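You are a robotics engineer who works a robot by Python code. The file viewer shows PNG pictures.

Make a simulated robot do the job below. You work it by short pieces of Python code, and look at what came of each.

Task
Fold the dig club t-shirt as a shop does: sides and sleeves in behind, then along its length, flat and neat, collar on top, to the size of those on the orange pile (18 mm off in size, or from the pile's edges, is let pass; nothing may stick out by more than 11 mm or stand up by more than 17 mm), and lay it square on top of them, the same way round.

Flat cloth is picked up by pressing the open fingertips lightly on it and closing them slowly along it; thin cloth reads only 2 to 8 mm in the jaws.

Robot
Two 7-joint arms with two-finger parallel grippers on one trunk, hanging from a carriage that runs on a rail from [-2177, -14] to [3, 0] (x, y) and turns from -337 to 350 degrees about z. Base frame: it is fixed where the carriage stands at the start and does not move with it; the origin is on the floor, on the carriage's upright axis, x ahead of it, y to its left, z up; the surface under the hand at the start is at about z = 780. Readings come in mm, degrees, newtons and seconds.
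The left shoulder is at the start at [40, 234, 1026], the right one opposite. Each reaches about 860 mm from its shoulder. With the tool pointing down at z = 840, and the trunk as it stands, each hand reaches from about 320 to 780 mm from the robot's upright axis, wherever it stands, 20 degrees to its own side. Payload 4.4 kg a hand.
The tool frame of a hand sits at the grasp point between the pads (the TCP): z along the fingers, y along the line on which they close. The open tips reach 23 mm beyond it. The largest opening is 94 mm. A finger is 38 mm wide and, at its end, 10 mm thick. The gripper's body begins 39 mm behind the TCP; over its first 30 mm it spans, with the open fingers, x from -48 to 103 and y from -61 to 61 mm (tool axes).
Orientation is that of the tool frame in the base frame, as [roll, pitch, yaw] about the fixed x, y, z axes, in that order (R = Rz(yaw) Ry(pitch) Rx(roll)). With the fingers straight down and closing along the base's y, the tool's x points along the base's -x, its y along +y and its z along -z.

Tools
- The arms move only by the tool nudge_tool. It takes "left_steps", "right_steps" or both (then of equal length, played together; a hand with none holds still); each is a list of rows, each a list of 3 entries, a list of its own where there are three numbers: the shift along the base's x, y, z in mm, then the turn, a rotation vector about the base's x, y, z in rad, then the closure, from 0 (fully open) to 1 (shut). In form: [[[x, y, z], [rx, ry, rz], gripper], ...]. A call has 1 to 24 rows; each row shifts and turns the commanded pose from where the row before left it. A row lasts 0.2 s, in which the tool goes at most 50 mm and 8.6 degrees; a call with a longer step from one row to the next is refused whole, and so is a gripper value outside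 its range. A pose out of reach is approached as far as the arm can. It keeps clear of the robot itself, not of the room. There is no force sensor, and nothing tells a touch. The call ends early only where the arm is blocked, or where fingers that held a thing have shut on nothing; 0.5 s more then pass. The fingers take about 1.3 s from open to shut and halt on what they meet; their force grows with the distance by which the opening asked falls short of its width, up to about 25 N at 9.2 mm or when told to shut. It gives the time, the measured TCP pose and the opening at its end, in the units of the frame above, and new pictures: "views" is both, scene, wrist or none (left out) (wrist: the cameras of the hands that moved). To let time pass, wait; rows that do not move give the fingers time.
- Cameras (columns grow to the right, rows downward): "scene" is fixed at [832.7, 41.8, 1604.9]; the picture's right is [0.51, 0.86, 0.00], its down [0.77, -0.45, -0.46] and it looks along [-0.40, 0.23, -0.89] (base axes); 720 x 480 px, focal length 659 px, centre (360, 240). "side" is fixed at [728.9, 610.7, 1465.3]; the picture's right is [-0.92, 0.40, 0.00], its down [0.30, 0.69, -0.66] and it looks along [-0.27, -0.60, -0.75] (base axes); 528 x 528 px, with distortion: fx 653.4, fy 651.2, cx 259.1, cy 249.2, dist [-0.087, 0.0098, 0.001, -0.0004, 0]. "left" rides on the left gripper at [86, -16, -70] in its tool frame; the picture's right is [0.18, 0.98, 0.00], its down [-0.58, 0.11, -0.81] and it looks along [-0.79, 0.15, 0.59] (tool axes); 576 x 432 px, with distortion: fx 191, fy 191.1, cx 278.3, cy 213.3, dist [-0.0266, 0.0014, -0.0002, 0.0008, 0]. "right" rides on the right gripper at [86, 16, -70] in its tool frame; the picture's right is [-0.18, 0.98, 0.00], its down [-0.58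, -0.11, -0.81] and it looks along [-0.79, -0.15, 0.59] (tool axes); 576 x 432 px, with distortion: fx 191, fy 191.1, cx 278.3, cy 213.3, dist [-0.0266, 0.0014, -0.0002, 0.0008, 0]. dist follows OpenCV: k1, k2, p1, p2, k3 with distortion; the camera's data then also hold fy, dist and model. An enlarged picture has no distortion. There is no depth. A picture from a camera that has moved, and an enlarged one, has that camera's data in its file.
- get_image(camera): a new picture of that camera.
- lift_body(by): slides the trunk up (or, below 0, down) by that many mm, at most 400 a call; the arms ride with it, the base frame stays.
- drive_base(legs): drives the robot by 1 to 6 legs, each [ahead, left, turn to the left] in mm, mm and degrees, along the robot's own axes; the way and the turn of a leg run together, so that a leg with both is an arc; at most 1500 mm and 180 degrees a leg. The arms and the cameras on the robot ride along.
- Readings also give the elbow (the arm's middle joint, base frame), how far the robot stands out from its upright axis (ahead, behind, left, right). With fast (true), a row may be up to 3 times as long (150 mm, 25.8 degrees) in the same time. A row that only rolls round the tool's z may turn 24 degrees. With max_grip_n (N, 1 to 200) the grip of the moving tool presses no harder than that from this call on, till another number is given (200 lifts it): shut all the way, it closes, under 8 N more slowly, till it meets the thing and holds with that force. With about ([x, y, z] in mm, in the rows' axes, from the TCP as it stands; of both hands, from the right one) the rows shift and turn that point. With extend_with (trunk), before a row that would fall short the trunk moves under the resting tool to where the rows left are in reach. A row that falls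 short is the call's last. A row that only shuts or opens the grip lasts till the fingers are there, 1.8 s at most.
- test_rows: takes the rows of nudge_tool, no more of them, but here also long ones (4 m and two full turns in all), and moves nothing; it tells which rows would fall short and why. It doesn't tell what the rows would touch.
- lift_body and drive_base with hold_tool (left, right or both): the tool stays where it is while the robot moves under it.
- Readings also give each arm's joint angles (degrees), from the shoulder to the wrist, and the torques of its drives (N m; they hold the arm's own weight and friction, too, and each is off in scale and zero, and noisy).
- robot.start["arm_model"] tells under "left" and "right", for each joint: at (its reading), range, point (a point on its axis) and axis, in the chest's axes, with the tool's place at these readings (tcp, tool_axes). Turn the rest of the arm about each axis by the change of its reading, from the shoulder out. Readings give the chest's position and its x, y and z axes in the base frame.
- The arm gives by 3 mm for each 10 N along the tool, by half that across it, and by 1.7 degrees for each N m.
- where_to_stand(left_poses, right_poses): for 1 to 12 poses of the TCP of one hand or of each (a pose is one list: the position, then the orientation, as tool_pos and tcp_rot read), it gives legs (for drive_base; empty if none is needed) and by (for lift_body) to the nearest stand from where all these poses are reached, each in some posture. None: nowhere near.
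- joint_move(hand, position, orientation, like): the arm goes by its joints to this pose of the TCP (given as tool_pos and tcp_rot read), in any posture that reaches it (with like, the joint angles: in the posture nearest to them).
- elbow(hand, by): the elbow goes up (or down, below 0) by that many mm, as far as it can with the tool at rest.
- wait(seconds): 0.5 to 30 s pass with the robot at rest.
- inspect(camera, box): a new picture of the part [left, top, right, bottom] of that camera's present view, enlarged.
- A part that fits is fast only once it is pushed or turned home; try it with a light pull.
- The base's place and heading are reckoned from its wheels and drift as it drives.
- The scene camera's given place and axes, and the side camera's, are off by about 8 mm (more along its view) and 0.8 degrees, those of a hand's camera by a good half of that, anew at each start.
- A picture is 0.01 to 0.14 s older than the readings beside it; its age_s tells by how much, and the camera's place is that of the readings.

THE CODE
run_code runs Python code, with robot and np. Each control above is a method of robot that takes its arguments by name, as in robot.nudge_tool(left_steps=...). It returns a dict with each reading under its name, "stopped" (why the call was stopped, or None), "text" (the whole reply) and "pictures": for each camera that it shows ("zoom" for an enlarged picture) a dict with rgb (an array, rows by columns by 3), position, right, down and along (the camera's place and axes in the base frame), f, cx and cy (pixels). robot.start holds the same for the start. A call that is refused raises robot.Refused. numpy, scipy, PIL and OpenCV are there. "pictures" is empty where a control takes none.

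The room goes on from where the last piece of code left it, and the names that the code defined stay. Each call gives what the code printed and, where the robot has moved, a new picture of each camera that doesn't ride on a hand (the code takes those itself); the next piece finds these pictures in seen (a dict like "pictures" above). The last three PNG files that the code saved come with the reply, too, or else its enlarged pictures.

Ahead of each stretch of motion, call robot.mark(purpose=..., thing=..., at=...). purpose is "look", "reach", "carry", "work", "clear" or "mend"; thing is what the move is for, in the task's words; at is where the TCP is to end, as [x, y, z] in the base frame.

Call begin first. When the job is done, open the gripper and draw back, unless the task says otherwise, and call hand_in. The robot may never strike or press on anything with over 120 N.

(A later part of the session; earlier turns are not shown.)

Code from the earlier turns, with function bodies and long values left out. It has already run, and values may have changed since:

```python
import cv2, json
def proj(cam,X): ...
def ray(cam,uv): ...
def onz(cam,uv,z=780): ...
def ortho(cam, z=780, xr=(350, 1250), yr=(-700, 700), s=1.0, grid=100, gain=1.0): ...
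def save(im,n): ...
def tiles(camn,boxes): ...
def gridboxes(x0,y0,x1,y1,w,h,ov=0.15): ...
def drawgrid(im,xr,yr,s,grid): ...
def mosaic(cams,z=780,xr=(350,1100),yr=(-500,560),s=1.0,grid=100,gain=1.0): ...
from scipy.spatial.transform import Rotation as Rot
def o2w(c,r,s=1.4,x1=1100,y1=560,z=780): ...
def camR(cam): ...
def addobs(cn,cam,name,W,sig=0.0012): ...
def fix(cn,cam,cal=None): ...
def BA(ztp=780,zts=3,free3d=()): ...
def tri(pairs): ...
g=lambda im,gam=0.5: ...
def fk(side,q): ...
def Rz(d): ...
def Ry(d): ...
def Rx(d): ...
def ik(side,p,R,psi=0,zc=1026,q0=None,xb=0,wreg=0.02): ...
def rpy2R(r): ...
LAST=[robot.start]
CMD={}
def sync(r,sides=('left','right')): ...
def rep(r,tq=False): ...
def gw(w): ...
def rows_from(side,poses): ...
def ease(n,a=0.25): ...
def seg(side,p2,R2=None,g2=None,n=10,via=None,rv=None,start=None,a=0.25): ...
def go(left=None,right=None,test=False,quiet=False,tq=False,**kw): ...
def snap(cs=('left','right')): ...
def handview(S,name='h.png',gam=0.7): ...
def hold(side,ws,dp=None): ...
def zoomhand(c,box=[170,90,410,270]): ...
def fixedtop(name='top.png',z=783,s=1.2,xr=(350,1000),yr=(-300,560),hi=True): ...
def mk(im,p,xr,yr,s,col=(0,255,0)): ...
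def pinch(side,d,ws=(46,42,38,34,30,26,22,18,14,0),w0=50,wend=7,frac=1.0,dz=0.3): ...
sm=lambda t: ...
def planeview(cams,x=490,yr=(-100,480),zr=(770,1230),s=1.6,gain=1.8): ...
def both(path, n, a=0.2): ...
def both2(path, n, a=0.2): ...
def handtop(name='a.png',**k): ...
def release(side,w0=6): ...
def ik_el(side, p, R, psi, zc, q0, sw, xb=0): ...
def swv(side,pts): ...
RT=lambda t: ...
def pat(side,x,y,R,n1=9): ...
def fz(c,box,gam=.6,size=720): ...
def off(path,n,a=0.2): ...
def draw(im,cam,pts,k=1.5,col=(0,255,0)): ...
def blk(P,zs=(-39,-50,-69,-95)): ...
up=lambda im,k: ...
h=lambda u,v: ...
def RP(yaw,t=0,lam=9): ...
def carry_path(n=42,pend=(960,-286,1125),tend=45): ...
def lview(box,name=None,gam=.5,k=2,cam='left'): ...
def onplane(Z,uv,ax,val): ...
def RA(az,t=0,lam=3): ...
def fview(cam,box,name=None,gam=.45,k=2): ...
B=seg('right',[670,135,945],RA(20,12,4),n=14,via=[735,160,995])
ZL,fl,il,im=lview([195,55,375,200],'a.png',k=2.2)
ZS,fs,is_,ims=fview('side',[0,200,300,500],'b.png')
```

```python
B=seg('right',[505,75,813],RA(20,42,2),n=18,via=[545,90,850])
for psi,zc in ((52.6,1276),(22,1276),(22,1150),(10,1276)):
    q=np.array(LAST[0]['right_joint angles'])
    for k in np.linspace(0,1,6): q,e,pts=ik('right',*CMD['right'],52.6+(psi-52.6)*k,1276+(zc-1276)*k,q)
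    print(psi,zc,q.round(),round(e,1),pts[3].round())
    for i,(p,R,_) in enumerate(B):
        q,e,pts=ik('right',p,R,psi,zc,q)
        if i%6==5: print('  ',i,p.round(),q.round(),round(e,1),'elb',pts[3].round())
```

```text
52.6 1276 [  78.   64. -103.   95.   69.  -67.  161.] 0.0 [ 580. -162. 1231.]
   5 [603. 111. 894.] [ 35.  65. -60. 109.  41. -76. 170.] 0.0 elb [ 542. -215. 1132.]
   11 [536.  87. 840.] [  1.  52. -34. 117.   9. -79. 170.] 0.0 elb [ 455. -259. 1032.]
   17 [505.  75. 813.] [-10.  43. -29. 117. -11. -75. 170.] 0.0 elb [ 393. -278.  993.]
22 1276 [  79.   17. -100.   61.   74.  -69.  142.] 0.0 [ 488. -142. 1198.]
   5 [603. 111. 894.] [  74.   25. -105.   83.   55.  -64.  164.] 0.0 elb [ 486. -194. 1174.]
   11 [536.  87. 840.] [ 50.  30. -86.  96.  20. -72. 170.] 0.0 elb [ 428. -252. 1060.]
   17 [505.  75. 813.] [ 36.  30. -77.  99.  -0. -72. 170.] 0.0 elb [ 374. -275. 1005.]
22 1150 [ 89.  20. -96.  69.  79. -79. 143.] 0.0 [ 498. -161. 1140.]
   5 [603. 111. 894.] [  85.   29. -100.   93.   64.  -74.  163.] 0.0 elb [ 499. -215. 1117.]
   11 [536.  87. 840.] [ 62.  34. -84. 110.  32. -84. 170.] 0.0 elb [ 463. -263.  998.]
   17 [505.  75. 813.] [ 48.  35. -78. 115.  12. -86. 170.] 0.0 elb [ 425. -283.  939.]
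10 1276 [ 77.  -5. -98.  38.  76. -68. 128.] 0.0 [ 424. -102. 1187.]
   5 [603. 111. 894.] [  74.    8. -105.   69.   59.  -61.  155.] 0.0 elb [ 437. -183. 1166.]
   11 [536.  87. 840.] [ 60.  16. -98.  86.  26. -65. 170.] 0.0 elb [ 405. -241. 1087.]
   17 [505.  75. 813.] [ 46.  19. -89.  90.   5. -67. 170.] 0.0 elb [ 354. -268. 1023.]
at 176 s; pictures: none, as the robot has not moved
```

```python
r=robot.drive_base(legs=[[0,0,-30]],hold_tool='both'); rep(r); sync(r)
B=seg('right',[515,62,813],RA(27,35,2),n=18,via=[555,82,850])
q=np.array(LAST[0]['right_joint angles'])
for i,(p,R,_) in enumerate(B):
    q,e,pts=ik('right',p,R,22.6,1276,q)
    if i%6==5: print('  ',i,p.round(),q.round(),round(e,1),'elb',pts[3].round())
go(None,B,test=True)
```

```text
t 180.7 stopped None base [-0.4, -0.4, 23.1] chest [-0.0, 0.2, 1277.2] out [710.0, 90.0, 580.0, 400.0]
  left [416.9 383.5 960.2] err [-3.1  3.5  0.2] rerr [ 0.1 -0.3  0.6] w 93.8 q [90, 48, -125, 102, 101, -12, -24] elb [88.0, 578.0, 1260.0]
  right [668.9 139.6 945.4] err [-1.1  4.6  0.4] rerr [ 0.1 -0.   0.2] w 4.5 q [79, 18, -100, 62, 74, -68, 143] elb [492.0, -140.0, 1201.0]
   5 [608. 109. 894.] [  75.   26. -105.   82.   58.  -62.  160.] 0.0 elb [ 490. -195. 1178.]
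   11 [545.  77. 840.] [ 60.  32. -98.  95.  31. -64. 170.] 0.0 elb [ 459. -251. 1107.]
   17 [515.  62. 813.] [ 48.  35. -90.  99.  14. -65. 170.] 0.0 elb [ 421. -283. 1057.]
max step [(np.float64(18.9), np.float64(1.6))]
every row is in reach
at 181 s; pictures: scene, side
```

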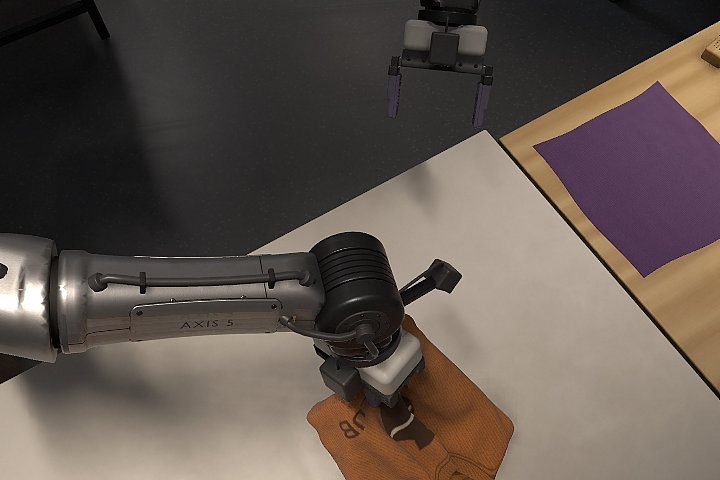

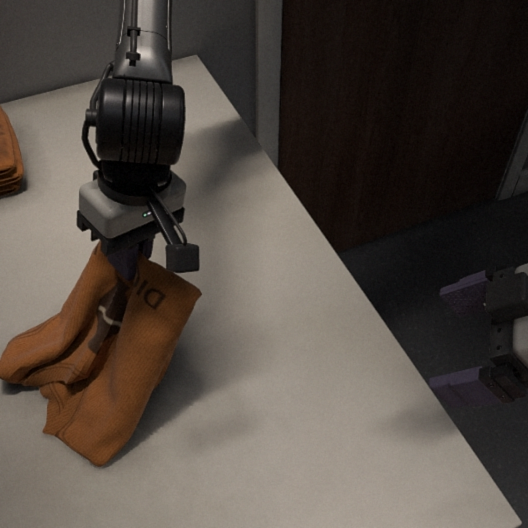

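```python
robot.mark(purpose='mend',thing='folded dig club t-shirt (lay it flat on the table)',at=[535,75,835])
B=seg('right',[535,75,835],RA(26,30,2),n=14,via=[585,100,870])
r=go(None,B)
ZL,fl,il,im=lview([135,20,355,190],'a.png',k=2.2)
ZS,fs,is_,ims=fview('side',[50,170,350,470],'b.png')
ZC,fc,ic,imc=fview('scene',[190,260,520,480],'c.png',gam=.6)
```

```text
t 183.9 stopped None base [-0.4, -0.4, 23.1] chest [0.1, 0.1, 1276.6] out [600.0, 90.0, 580.0, 490.0]
  left [417.  383.1 960.2] err [ 0.1 -0.4  0. ] rerr [-0.1  0.  -0.1] w 93.8 q [90, 48, -125, 103, 101, -12, -24] elb [88.0, 578.0, 1259.0]
  right [535.1  74.8 835.7] err [ 0.1 -0.2  0.7] rerr [0.1 0.1 0.1] w 4.5 q [51, 34, -86, 98, 24, -67, 164] elb [435.0, -268.0, 1070.0]
at 184 s; pictures: scene, side, a.png, b.png, c.png
```

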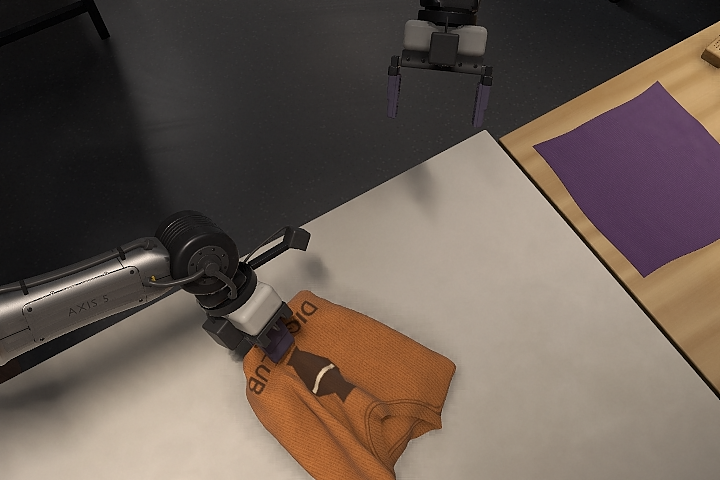

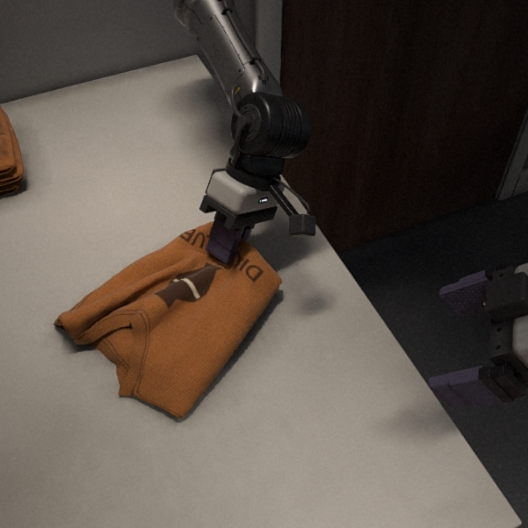

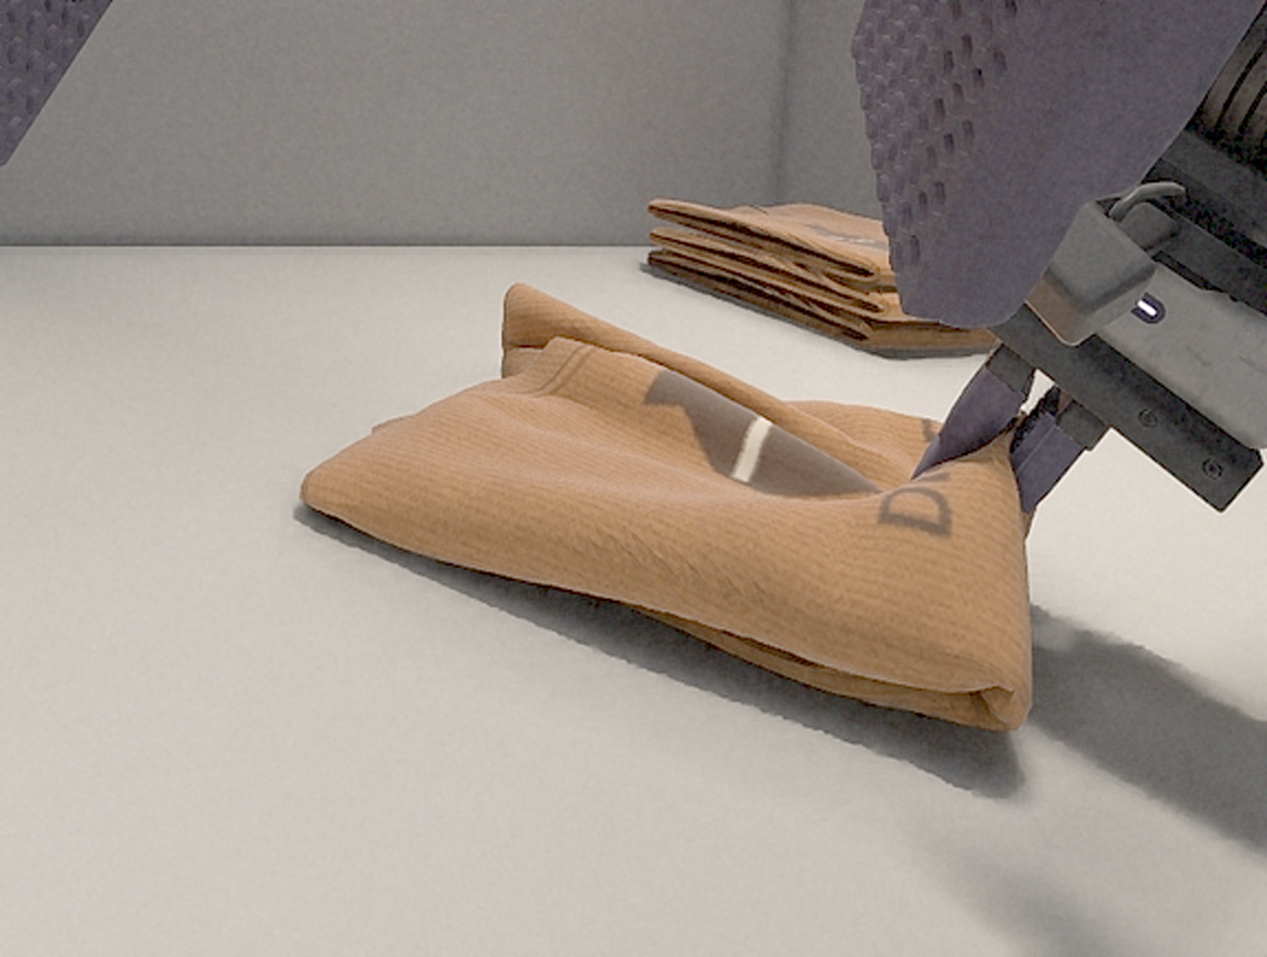

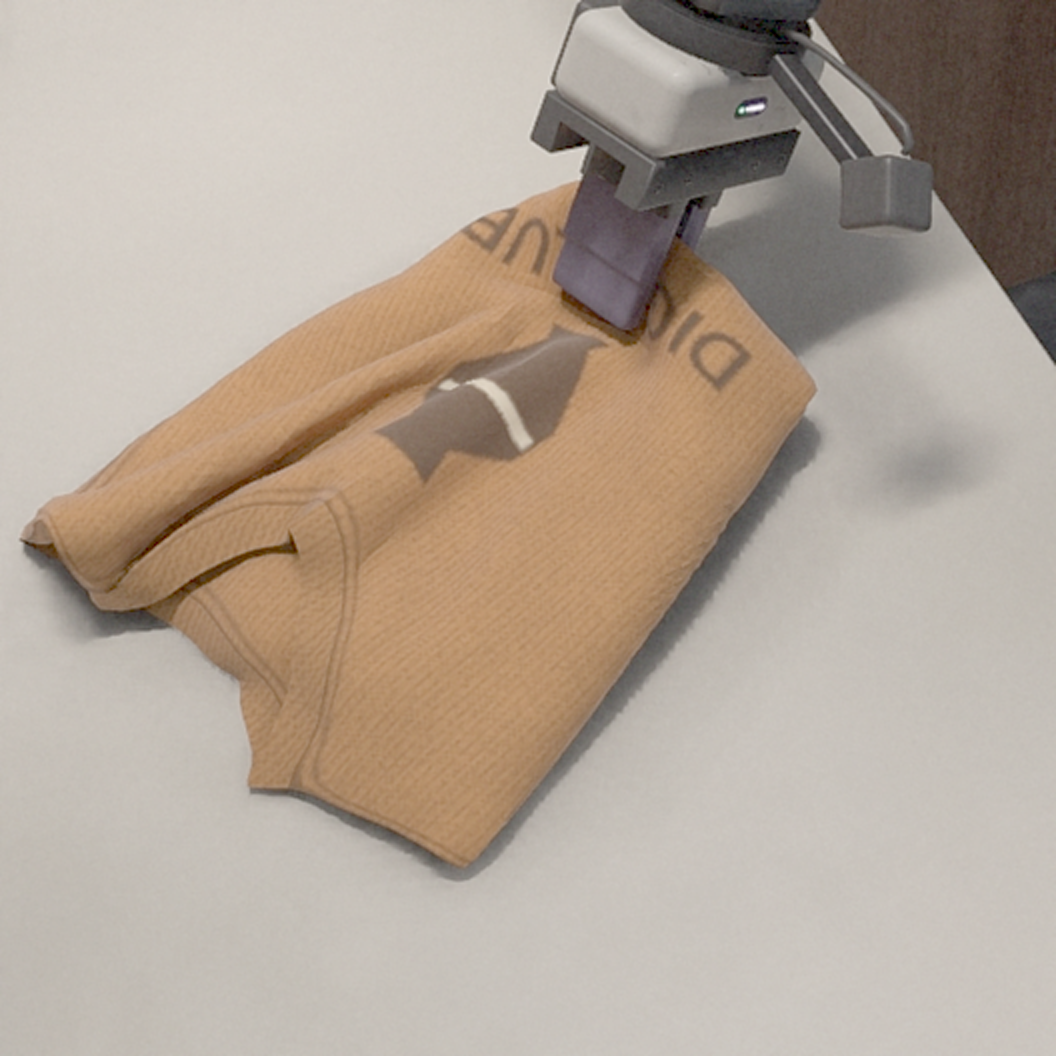

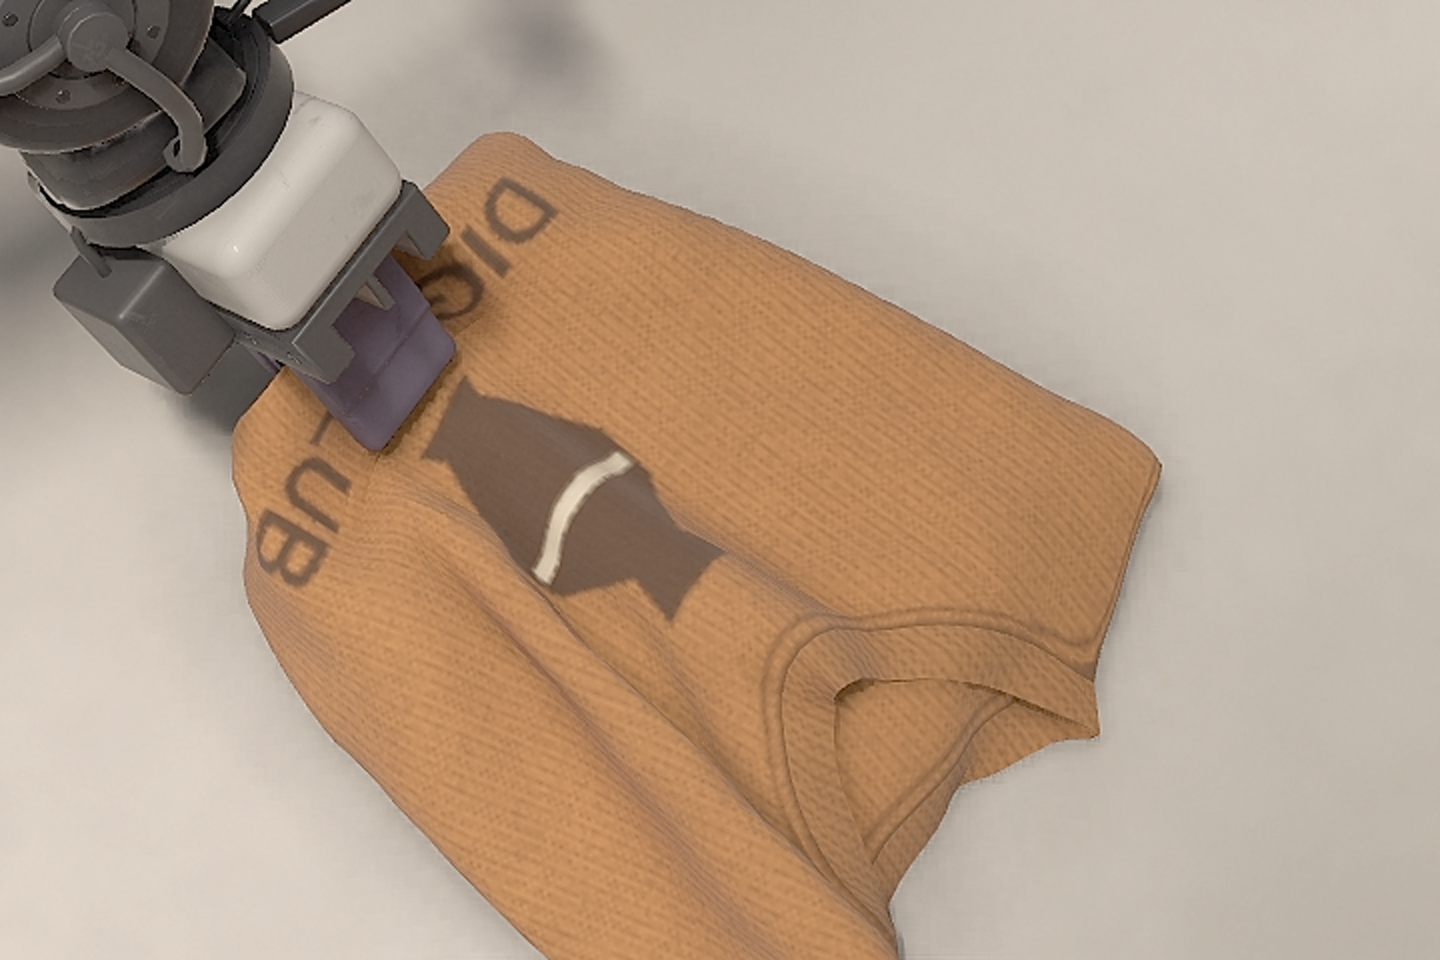

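```python
robot.mark(purpose='clear',thing='folded dig club t-shirt (set down on the table)',at=[480,45,870])
B=seg('right',[543,80,811],RA(26,36,2),n=5)
p,R,_=B[-1]; upv=R[:,1]*np.sign(R[2,1]); 
for w,k in ((16,0.0),(24,.25),(32,.6),(32,.9),(32,1.)): B.append((p+upv*k*13,R,gw(w)))
d=Rz(26)@np.array([1.,0,0])
B+=seg('right',B[-1][0]-75*d+[0,0,62],RA(26,25,0),g2=gw(48),n=8,start=B[-1],via=B[-1][0]-38*d+[0,0,14])
for b in B: print(b[0].round(),(b[0]+b[1]@np.array([0,-47*(1-b[2])-8,23])).round())
go(None,B,test=True)
```

```text
[536.  76. 832.] [541.  77. 808.]
[538.  77. 826.] [543.  79. 802.]
[540.  78. 820.] [546.  80. 797.]
[542.  79. 814.] [548.  82. 791.]
[543.  80. 811.] [550.  82. 788.]
[543.  80. 811.] [544.  80. 783.]
[545.  81. 813.] [543.  79. 783.]
[549.  83. 816.] [544.  79. 783.]
[552.  84. 818.] [547.  81. 785.]
[552.  85. 819.] [547.  81. 786.]
[548.  83. 820.] [543.  79. 788.]
[539.  78. 825.] [532.  74. 792.]
[529.  73. 833.] [520.  68. 799.]
[519.  68. 841.] [507.  62. 807.]
[508.  63. 851.] [495.  57. 817.]
[498.  58. 863.] [483.  51. 829.]
[489.  54. 875.] [473.  46. 841.]
[485.  52. 881.] [468.  43. 846.]
max step [(np.float64(16.3), np.float64(1.7))]
every row is in reach
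at 184 s; pictures: scene, side
```

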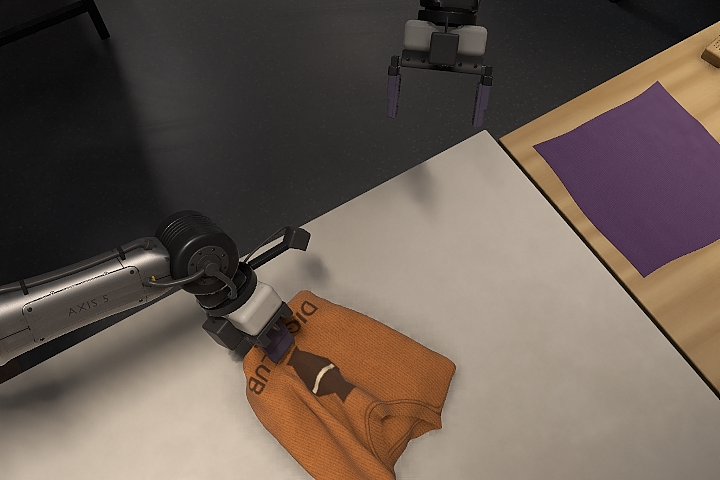

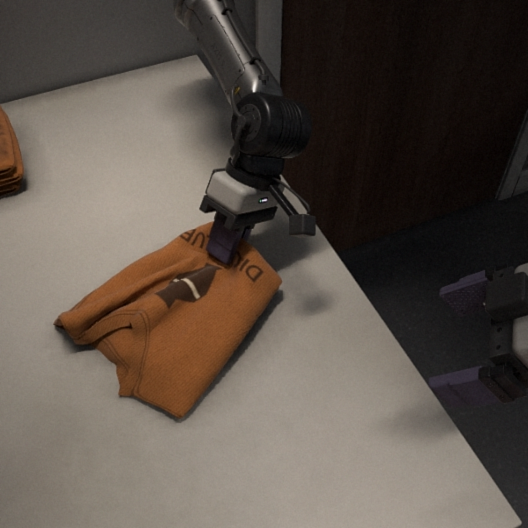

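```python
B=[(p+[0,0,2],R,gg) for p,R,gg in B]
r=go(None,B)
ZL,fl,il,im=lview([135,20,355,190],'a.png',k=2.2)
ZS,fs,is_,ims=fview('side',[50,170,350,470],'b.png')
ZR,fr,ir,im=lview([0,0,576,300],'c.png',k=2.2,cam='right')
```

```text
t 192.8 stopped None base [-0.4, -0.4, 23.1] chest [-0.0, 0.0, 1276.8] out [600.0, 90.0, 580.0, 510.0]
  left [416.8 383.1 960. ] err [-0.1 -0.4 -0.2] rerr [-0.1  0.  -0.1] w 93.8 q [90, 48, -125, 103, 101, -12, -24] elb [88.0, 578.0, 1259.0]
  right [484.9  51.6 882.4] err [-0.1 -0.1 -0.2] rerr [ 0.  -0.3  0. ] w 47.4 q [37, 36, -67, 112, 25, -82, 154] elb [393.0, -304.0, 1031.0]
at 193 s; pictures: scene, side, a.png, b.png, c.png
```

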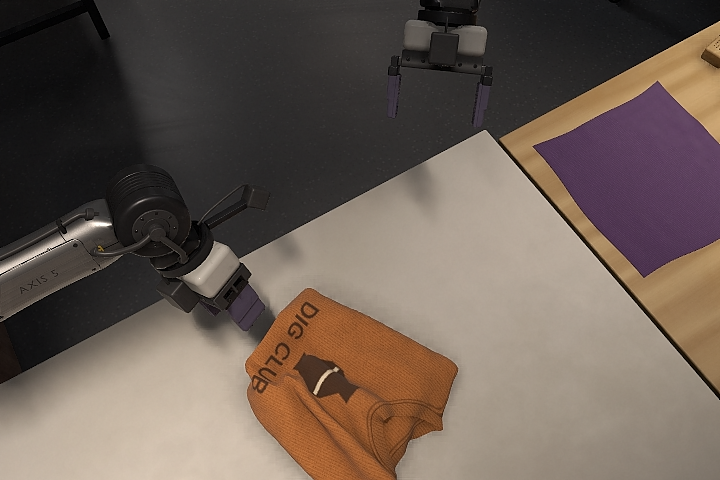

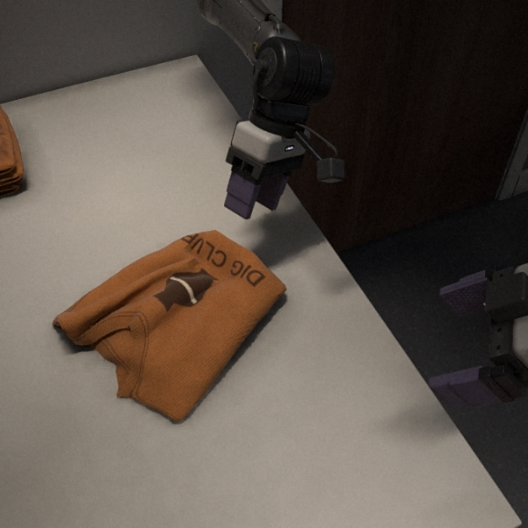

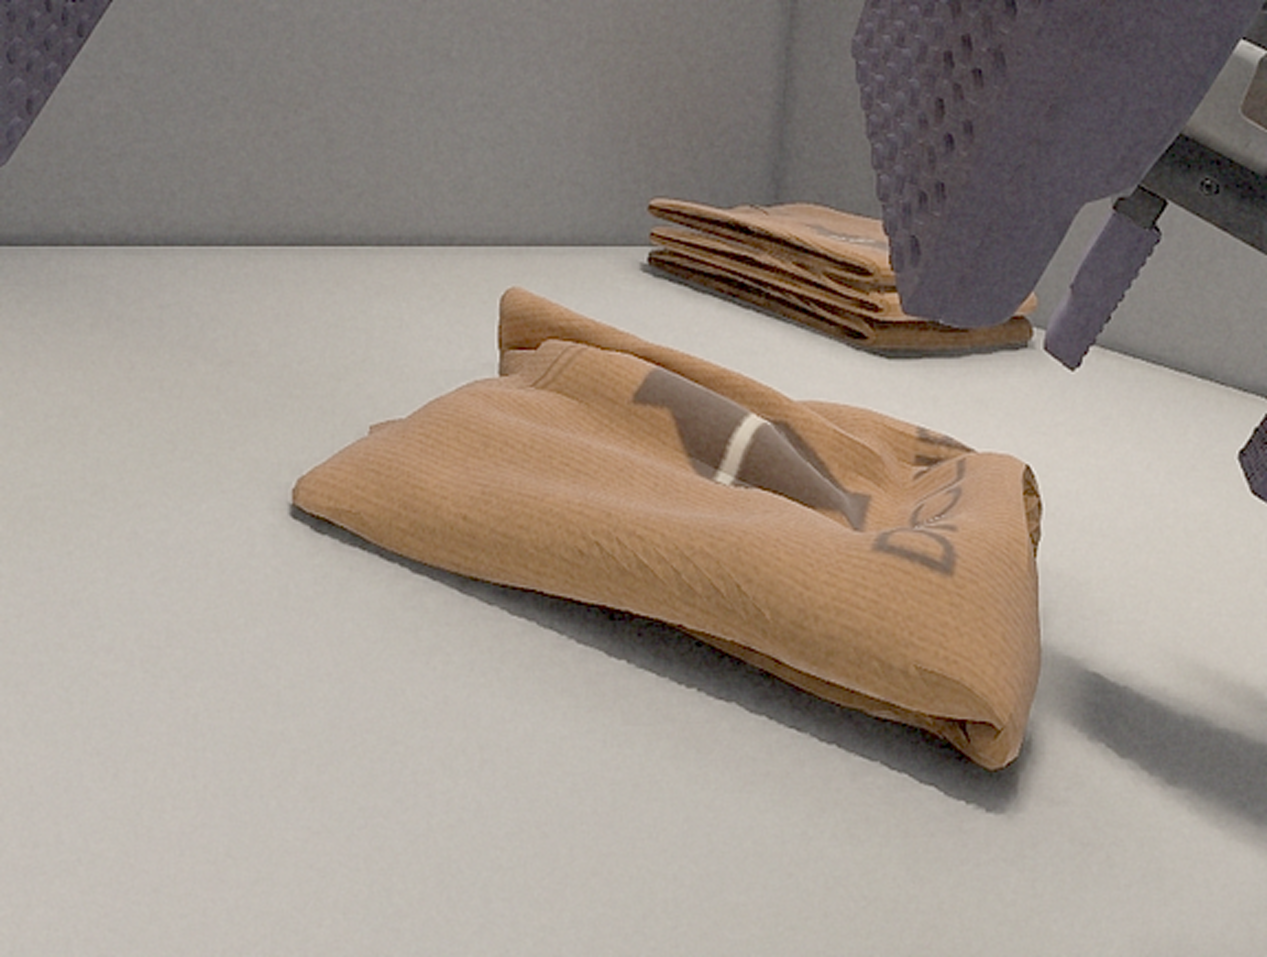

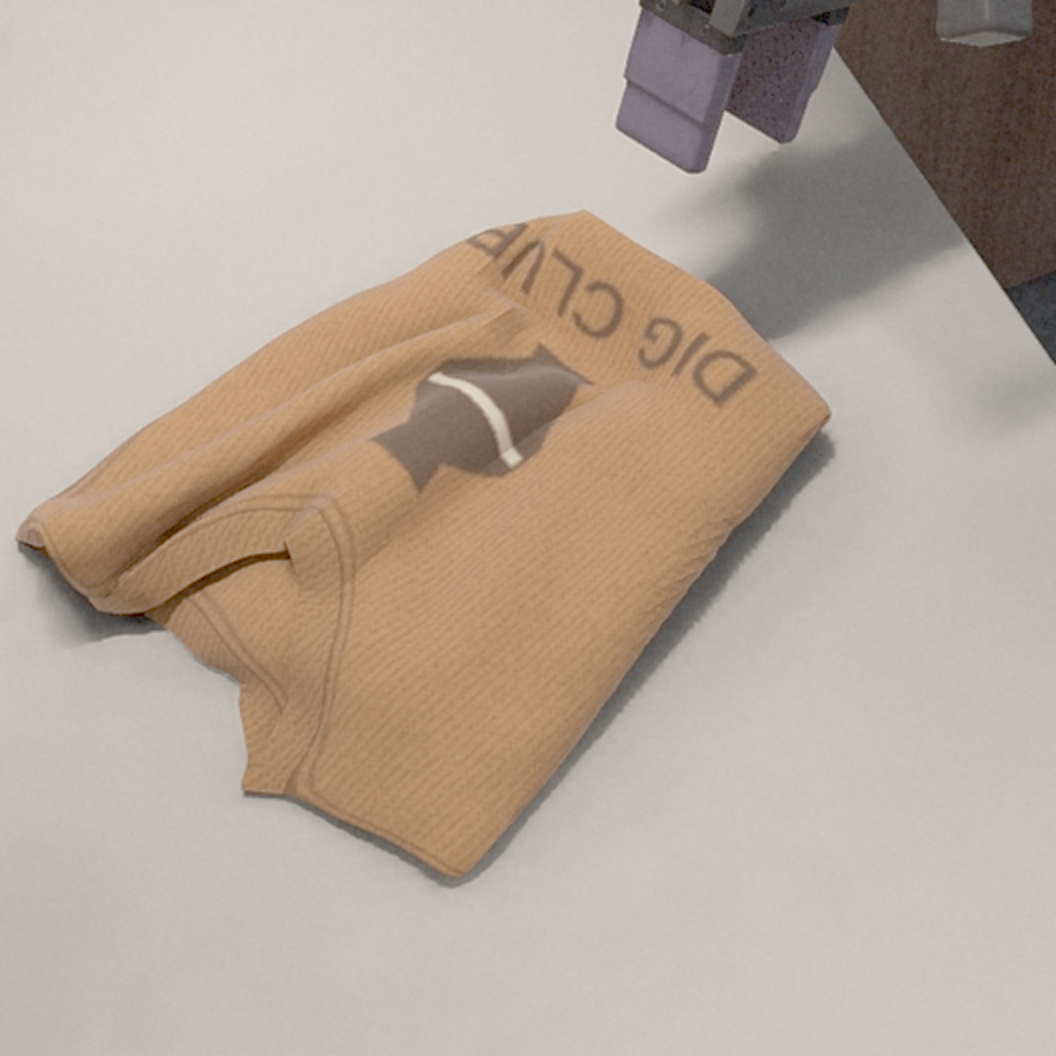

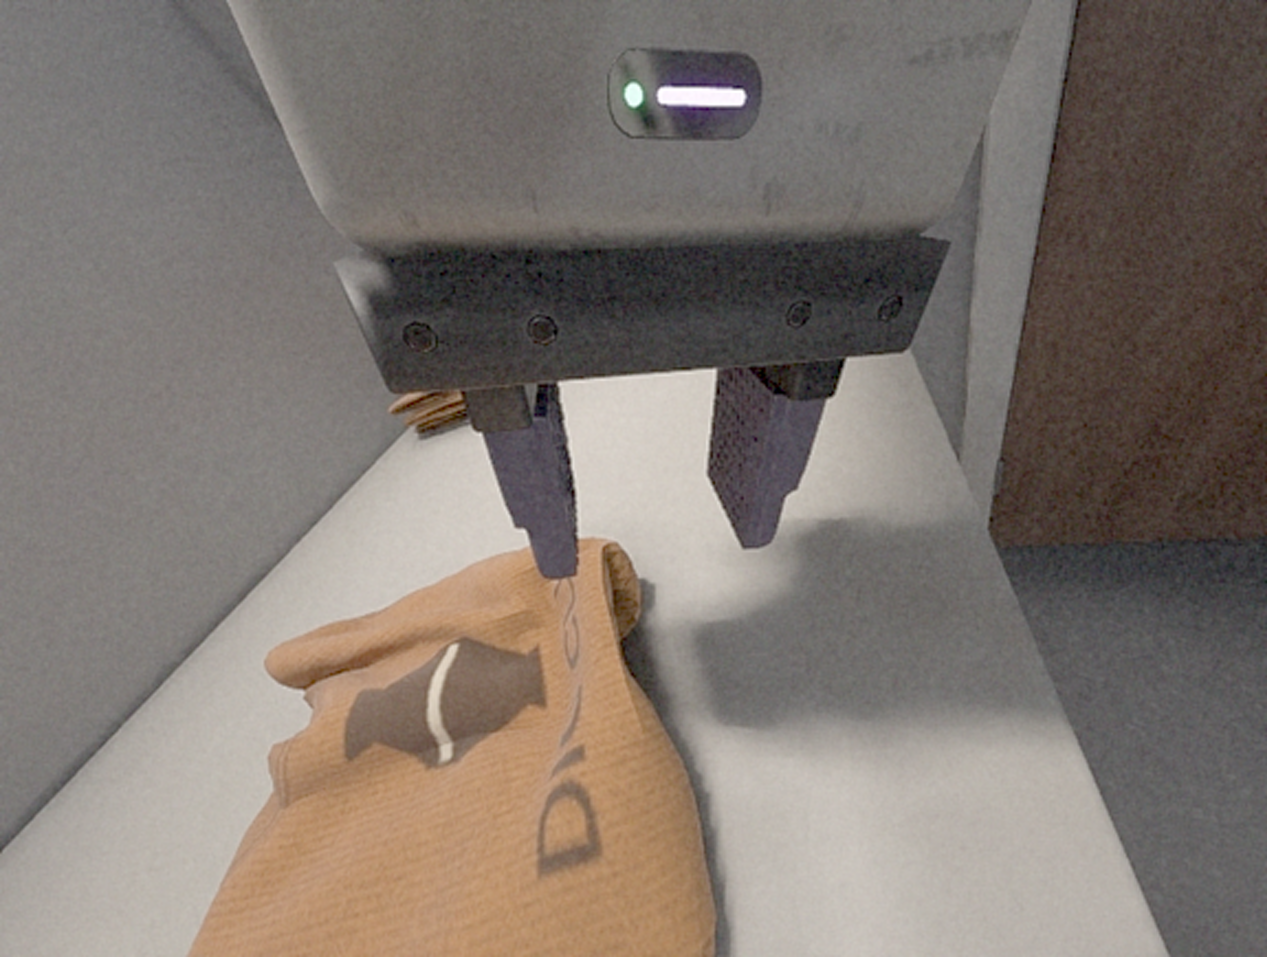

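```python
ZC,fc,ic,imc=fview('scene',[215,270,365,410],'a.png',gam=.6)
ZR2,fr2,ir2,im=lview([235,15,335,90],'b.png',k=2.2,cam='right')
ZS2,fs2,is2,ims=fview('side',[160,200,300,340],'c.png')
```

```text
at 193 s; pictures: a.png, b.png, c.png
```

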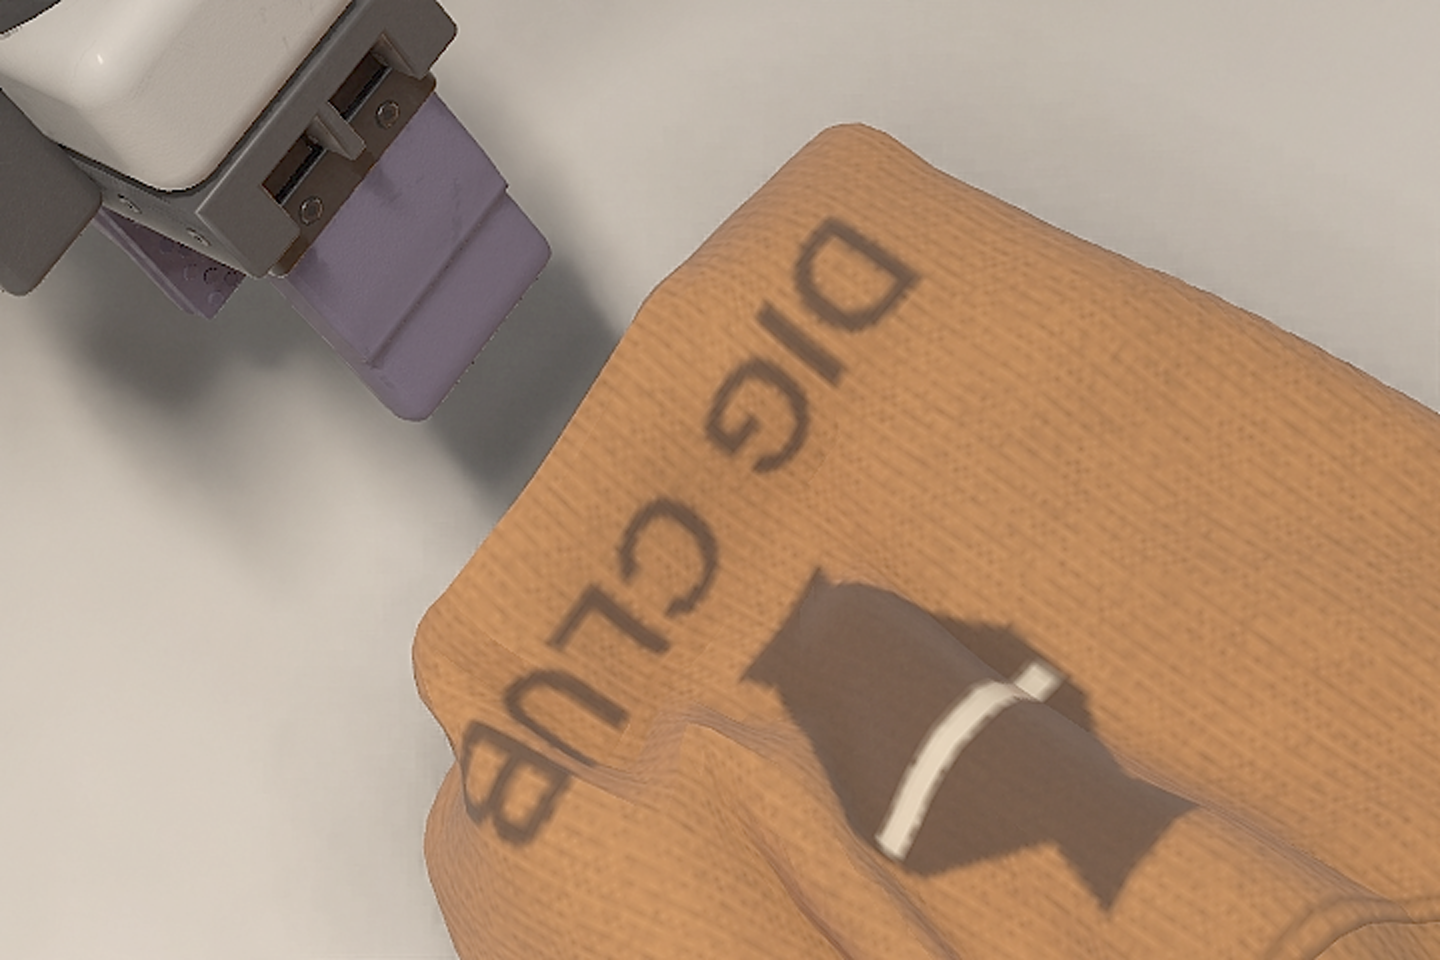

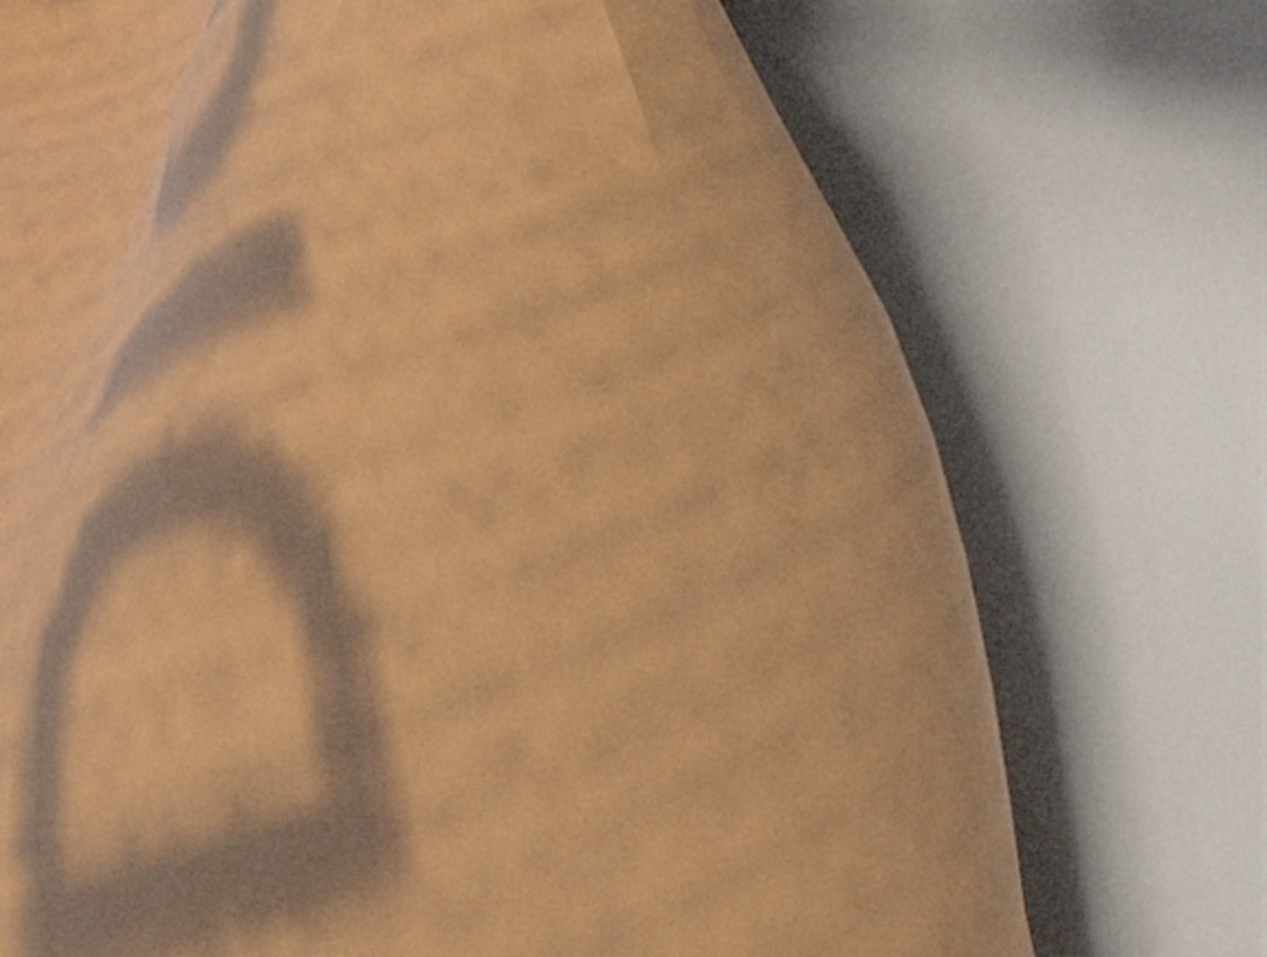

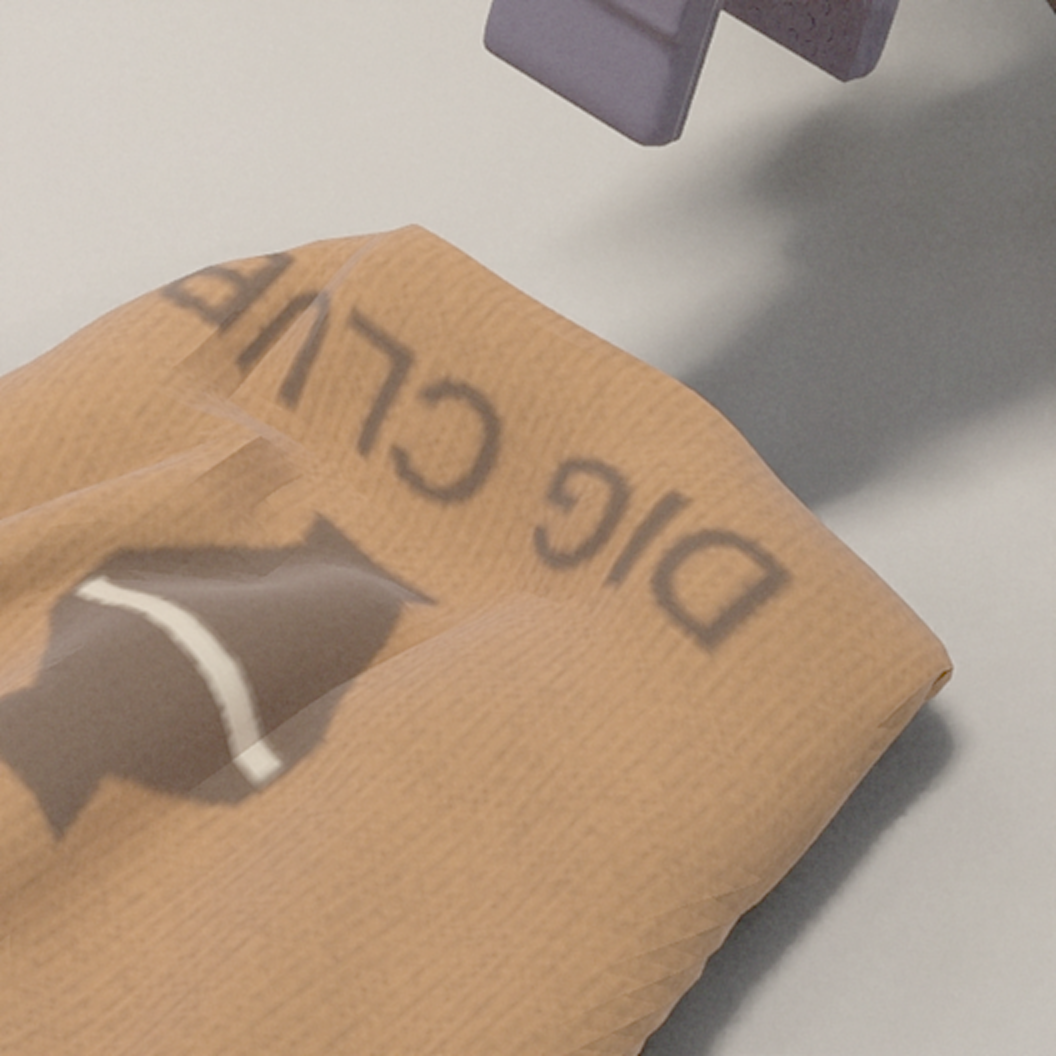

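```python
pts=dict(Lcorner=[(ZC,fc(850,128)),(ZS2,fs2(948,668))],kink=[(ZC,fc(655,292)),(ZS2,fs2(705,398))],Rapp=[(ZC,fc(425,615)),(ZS2,fs2(415,227))],
 Dbot=[(ZC,fc(832,218)),(ZS2,fs2(792,575))],Dtop=[(ZC,fc(920,272)),(ZS2,fs2(712,652))],Lbot=[(ZC,fc(585,590)),(ZS2,fs2(413,357))],Btop=[(ZC,fc(567,782)),(ZS2,fs2(215,322))],Bend=[(ZC,fc(520,845)),(ZS2,fs2(163,292))],
 vaseL=[(ZC,fc(820,567)),(ZS2,fs2(438,603))],vaseR=[(ZC,fc(742,680)),(ZS2,fs2(318,514))])
for n,o in pts.items():
    p,e=tri(o); print(n,p.round(1),e)
print('shL',tri([(ZS,fs(457,880)),(ZL,fl(293,495))]),'shR',tri([(ZS,fs(20,535)),(ZL,fl(510,292))]),'Lc',tri([(ZS,fs(828,415)),(ZL,fl(1000,740))]))
ZR2,fr2,ir2,im=lview([245,85,335,152],'b.png',k=2.2,cam='right',gam=.45)
```

```text
Lcorner [487.9 151.9 801.3] [0.7, 0.7]
kink [510.8 101.5 829.8] [0.2, 0.2]
Rapp [540.7  38.2 822.8] [0.9, 0.9]
Dbot [510.9 137.4 821.6] [0.7, 0.7]
Dtop [529.  146.3 820.8] [0.2, 0.2]
Lbot [551.1  65.  820.5] [0.4, 0.4]
Btop [581.2  46.2 823.7] [0.7, 0.7]
Bend [586.6  34.1 821.9] [0.5, 0.5]
vaseL [562.9 104.7 802.7] [0.6, 0.6]
vaseR [576.1  82.  808.2] [0.5, 0.5]
shL (array([673.68663768, 263.6129963 , 784.44439373]), [0.9, 0.9]) shR (array([772.67034884, 102.74508357, 823.26561552]), [0.0, 0.0]) Lc (array([485.64888227, 147.39208569, 793.63317833]), [1.0, 1.0])
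at 193 s; pictures: b.png
```

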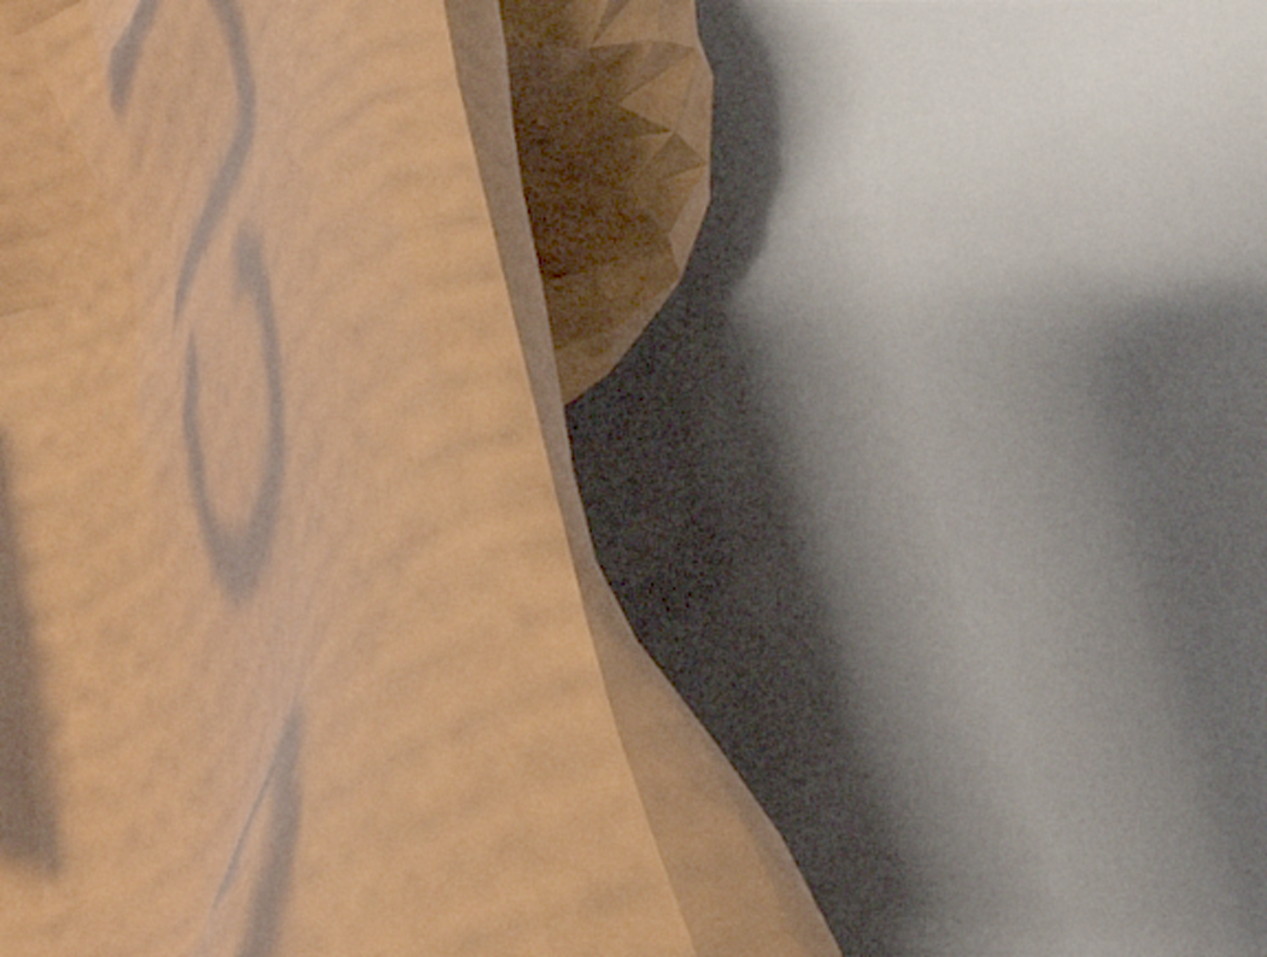

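```python
def RAL(az,t=0,lam=0): return Rz(az)@RP(90,t,lam)            # camera on the left side
def RAR(az,t=0,lam=0): return Rz(az)@RP(90,t,lam)@Rz(180)    # camera on the right side
def dirs(az): return Rz(az)@np.array([1.,0,0]),Rz(az)@np.array([0,1.,0])
n=23; s=ease(n,0.06)
p0,Rr0=CMD['right']; pe=np.array([512,15,885.])
B=[(p0+(pe-p0)*k,RAL(26,25+5*k,0)@Rz(-180*k),gw(48+8*k)) for k in s]
d,l=dirs(28)
pl=np.array([503,117,0])-62*d+35*l+[0,0,868]
A=seg('left',pl,RAL(28,45,0),g2=gw(56),n=n,via=[420,260,930],a=0.15)
print(pl,np.degrees(Rot.from_matrix(A[-1][1]@CMD['left'][1].T).as_rotvec()))
for side,P in (('left',A),('right',B)):
    q=np.array(LAST[0][side+'_joint angles'])
    for i,(p,R,_) in enumerate(P):
        q,e,pts=ik(side,p,R,23.1,1276,q)
        if i%4==2: print(side,i,p.round(),q.round(),round(e,1),'elb',pts[3].round(),'cam',(p+R@np.array([86,0,-70])).round())
go(A,B,test=True)
```

```text
[431.82574455 118.79592886 868.        ] [59.62401456 -5.66238162 -2.6524985 ]
left 2 [417. 362. 955.] [  86.   48. -120.  106.   69.  -18.    5.] 0.0 elb [  92.  575. 1244.] cam [333. 433. 949.]
left 6 [419. 313. 941.] [  78.   43. -110.  111.   42.  -36.   23.] 0.0 elb [ 114.  559. 1204.] cam [335. 385. 948.]
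left 10 [422. 262. 924.] [  75.   34. -109.  112.   30.  -53.   29.] 0.0 elb [ 158.  525. 1180.] cam [338. 332. 944.]
left 14 [425. 210. 905.] [  73.   23. -112.  110.   24.  -68.   32.] 0.0 elb [ 207.  474. 1159.] cam [341. 275. 937.]
left 18 [429. 156. 884.] [  70.   11. -115.  104.   22.  -80.   32.] 0.0 elb [ 247.  406. 1138.] cam [345. 215. 927.]
left 22 [432. 119. 868.] [  68.    2. -117.   97.   21.  -87.   31.] 0.0 elb [ 266.  353. 1123.] cam [348. 171. 917.]
right 2 [488.  48. 883.] [ 42.  39. -73. 113.  27. -79. 137.] 0.0 elb [ 408. -309. 1050.] cam [401.  95. 933.]
right 6 [493.  41. 883.] [ 49.  41. -82. 113.  29. -75. 110.] 0.0 elb [ 429. -314. 1080.] cam [387.  46. 915.]
right 10 [498.  34. 884.] [ 56.  42. -91. 113.  30. -71.  83.] 0.0 elb [ 446. -315. 1110.] cam [398.  -8. 906.]
right 14 [503.  28. 884.] [  63.   43. -101.  113.   30.  -67.   56.] 0.0 elb [ 460. -312. 1139.] cam [431. -53. 910.]
right 18 [508.  21. 885.] [  71.   43. -111.  113.   30.  -63.   29.] 0.0 elb [ 473. -305. 1169.] cam [478. -78. 926.]
right 22 [512.  15. 885.] [  78.   41. -120.  114.   29.  -59.    7.] 0.0 elb [ 484. -295. 1197.] cam [518. -78. 946.]
max step [(np.float64(14.8), np.float64(2.9)), (np.float64(2.1), np.float64(8.2))]
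every row is in reach
at 193 s; pictures: scene, side
```

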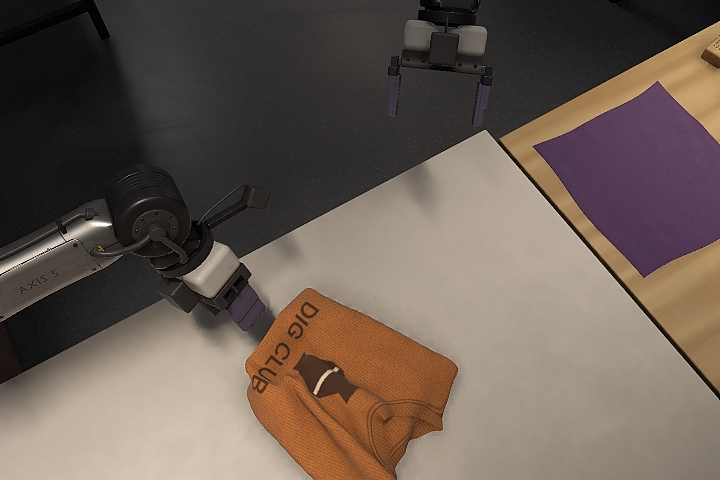

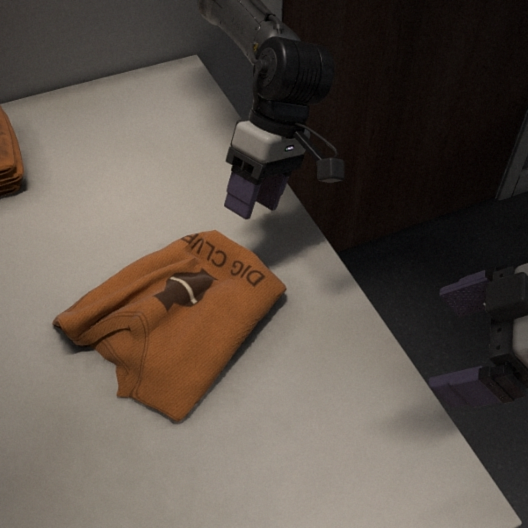

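```python
pe=np.array([518,2,885.])
B=[(p0+(pe-p0)*k,RAL(26,25+5*k,0)@Rz(-180*k),gw(48+8*k)) for k in s]
pl=np.array([503,117,0])-52*d+30*l+[0,0,850]
A=seg('left',pl,RAL(28,45,0),g2=gw(56),n=n,via=[420,260,930],a=0.15)
robot.mark(purpose='mend',thing='folded dig club t-shirt (reach for both corners of the fold)',at=pl.round().tolist())
r=go(A,B)
ZL,fl,il,im=lview([130,0,450,240],'a.png',k=2.2,gam=.45)
ZR,fr,ir,im=lview([130,0,450,240],'b.png',k=2.2,cam='right',gam=.45)
```

```text
t 197.9 stopped None base [-0.4, -0.4, 23.1] chest [-0.0, 0.0, 1277.0] out [520.0, 90.0, 300.0, 550.0]
  left [443.3 118.2 849.7] err [ 0.3 -0.9 -0.3] rerr [ 0.2 -0.1  0.2] w 57.8 q [68, 0, -120, 92, 22, -84, 32] elb [269.0, 341.0, 1122.0]
  right [5.183e+02 5.000e-01 8.847e+02] err [ 0.3 -1.5 -0.3] rerr [-0.  -0.  -0.2] w 56.3 q [77, 44, -120, 114, 28, -58, 5] elb [479.0, -310.0, 1199.0]
at 198 s; pictures: scene, side, a.png, b.png
```

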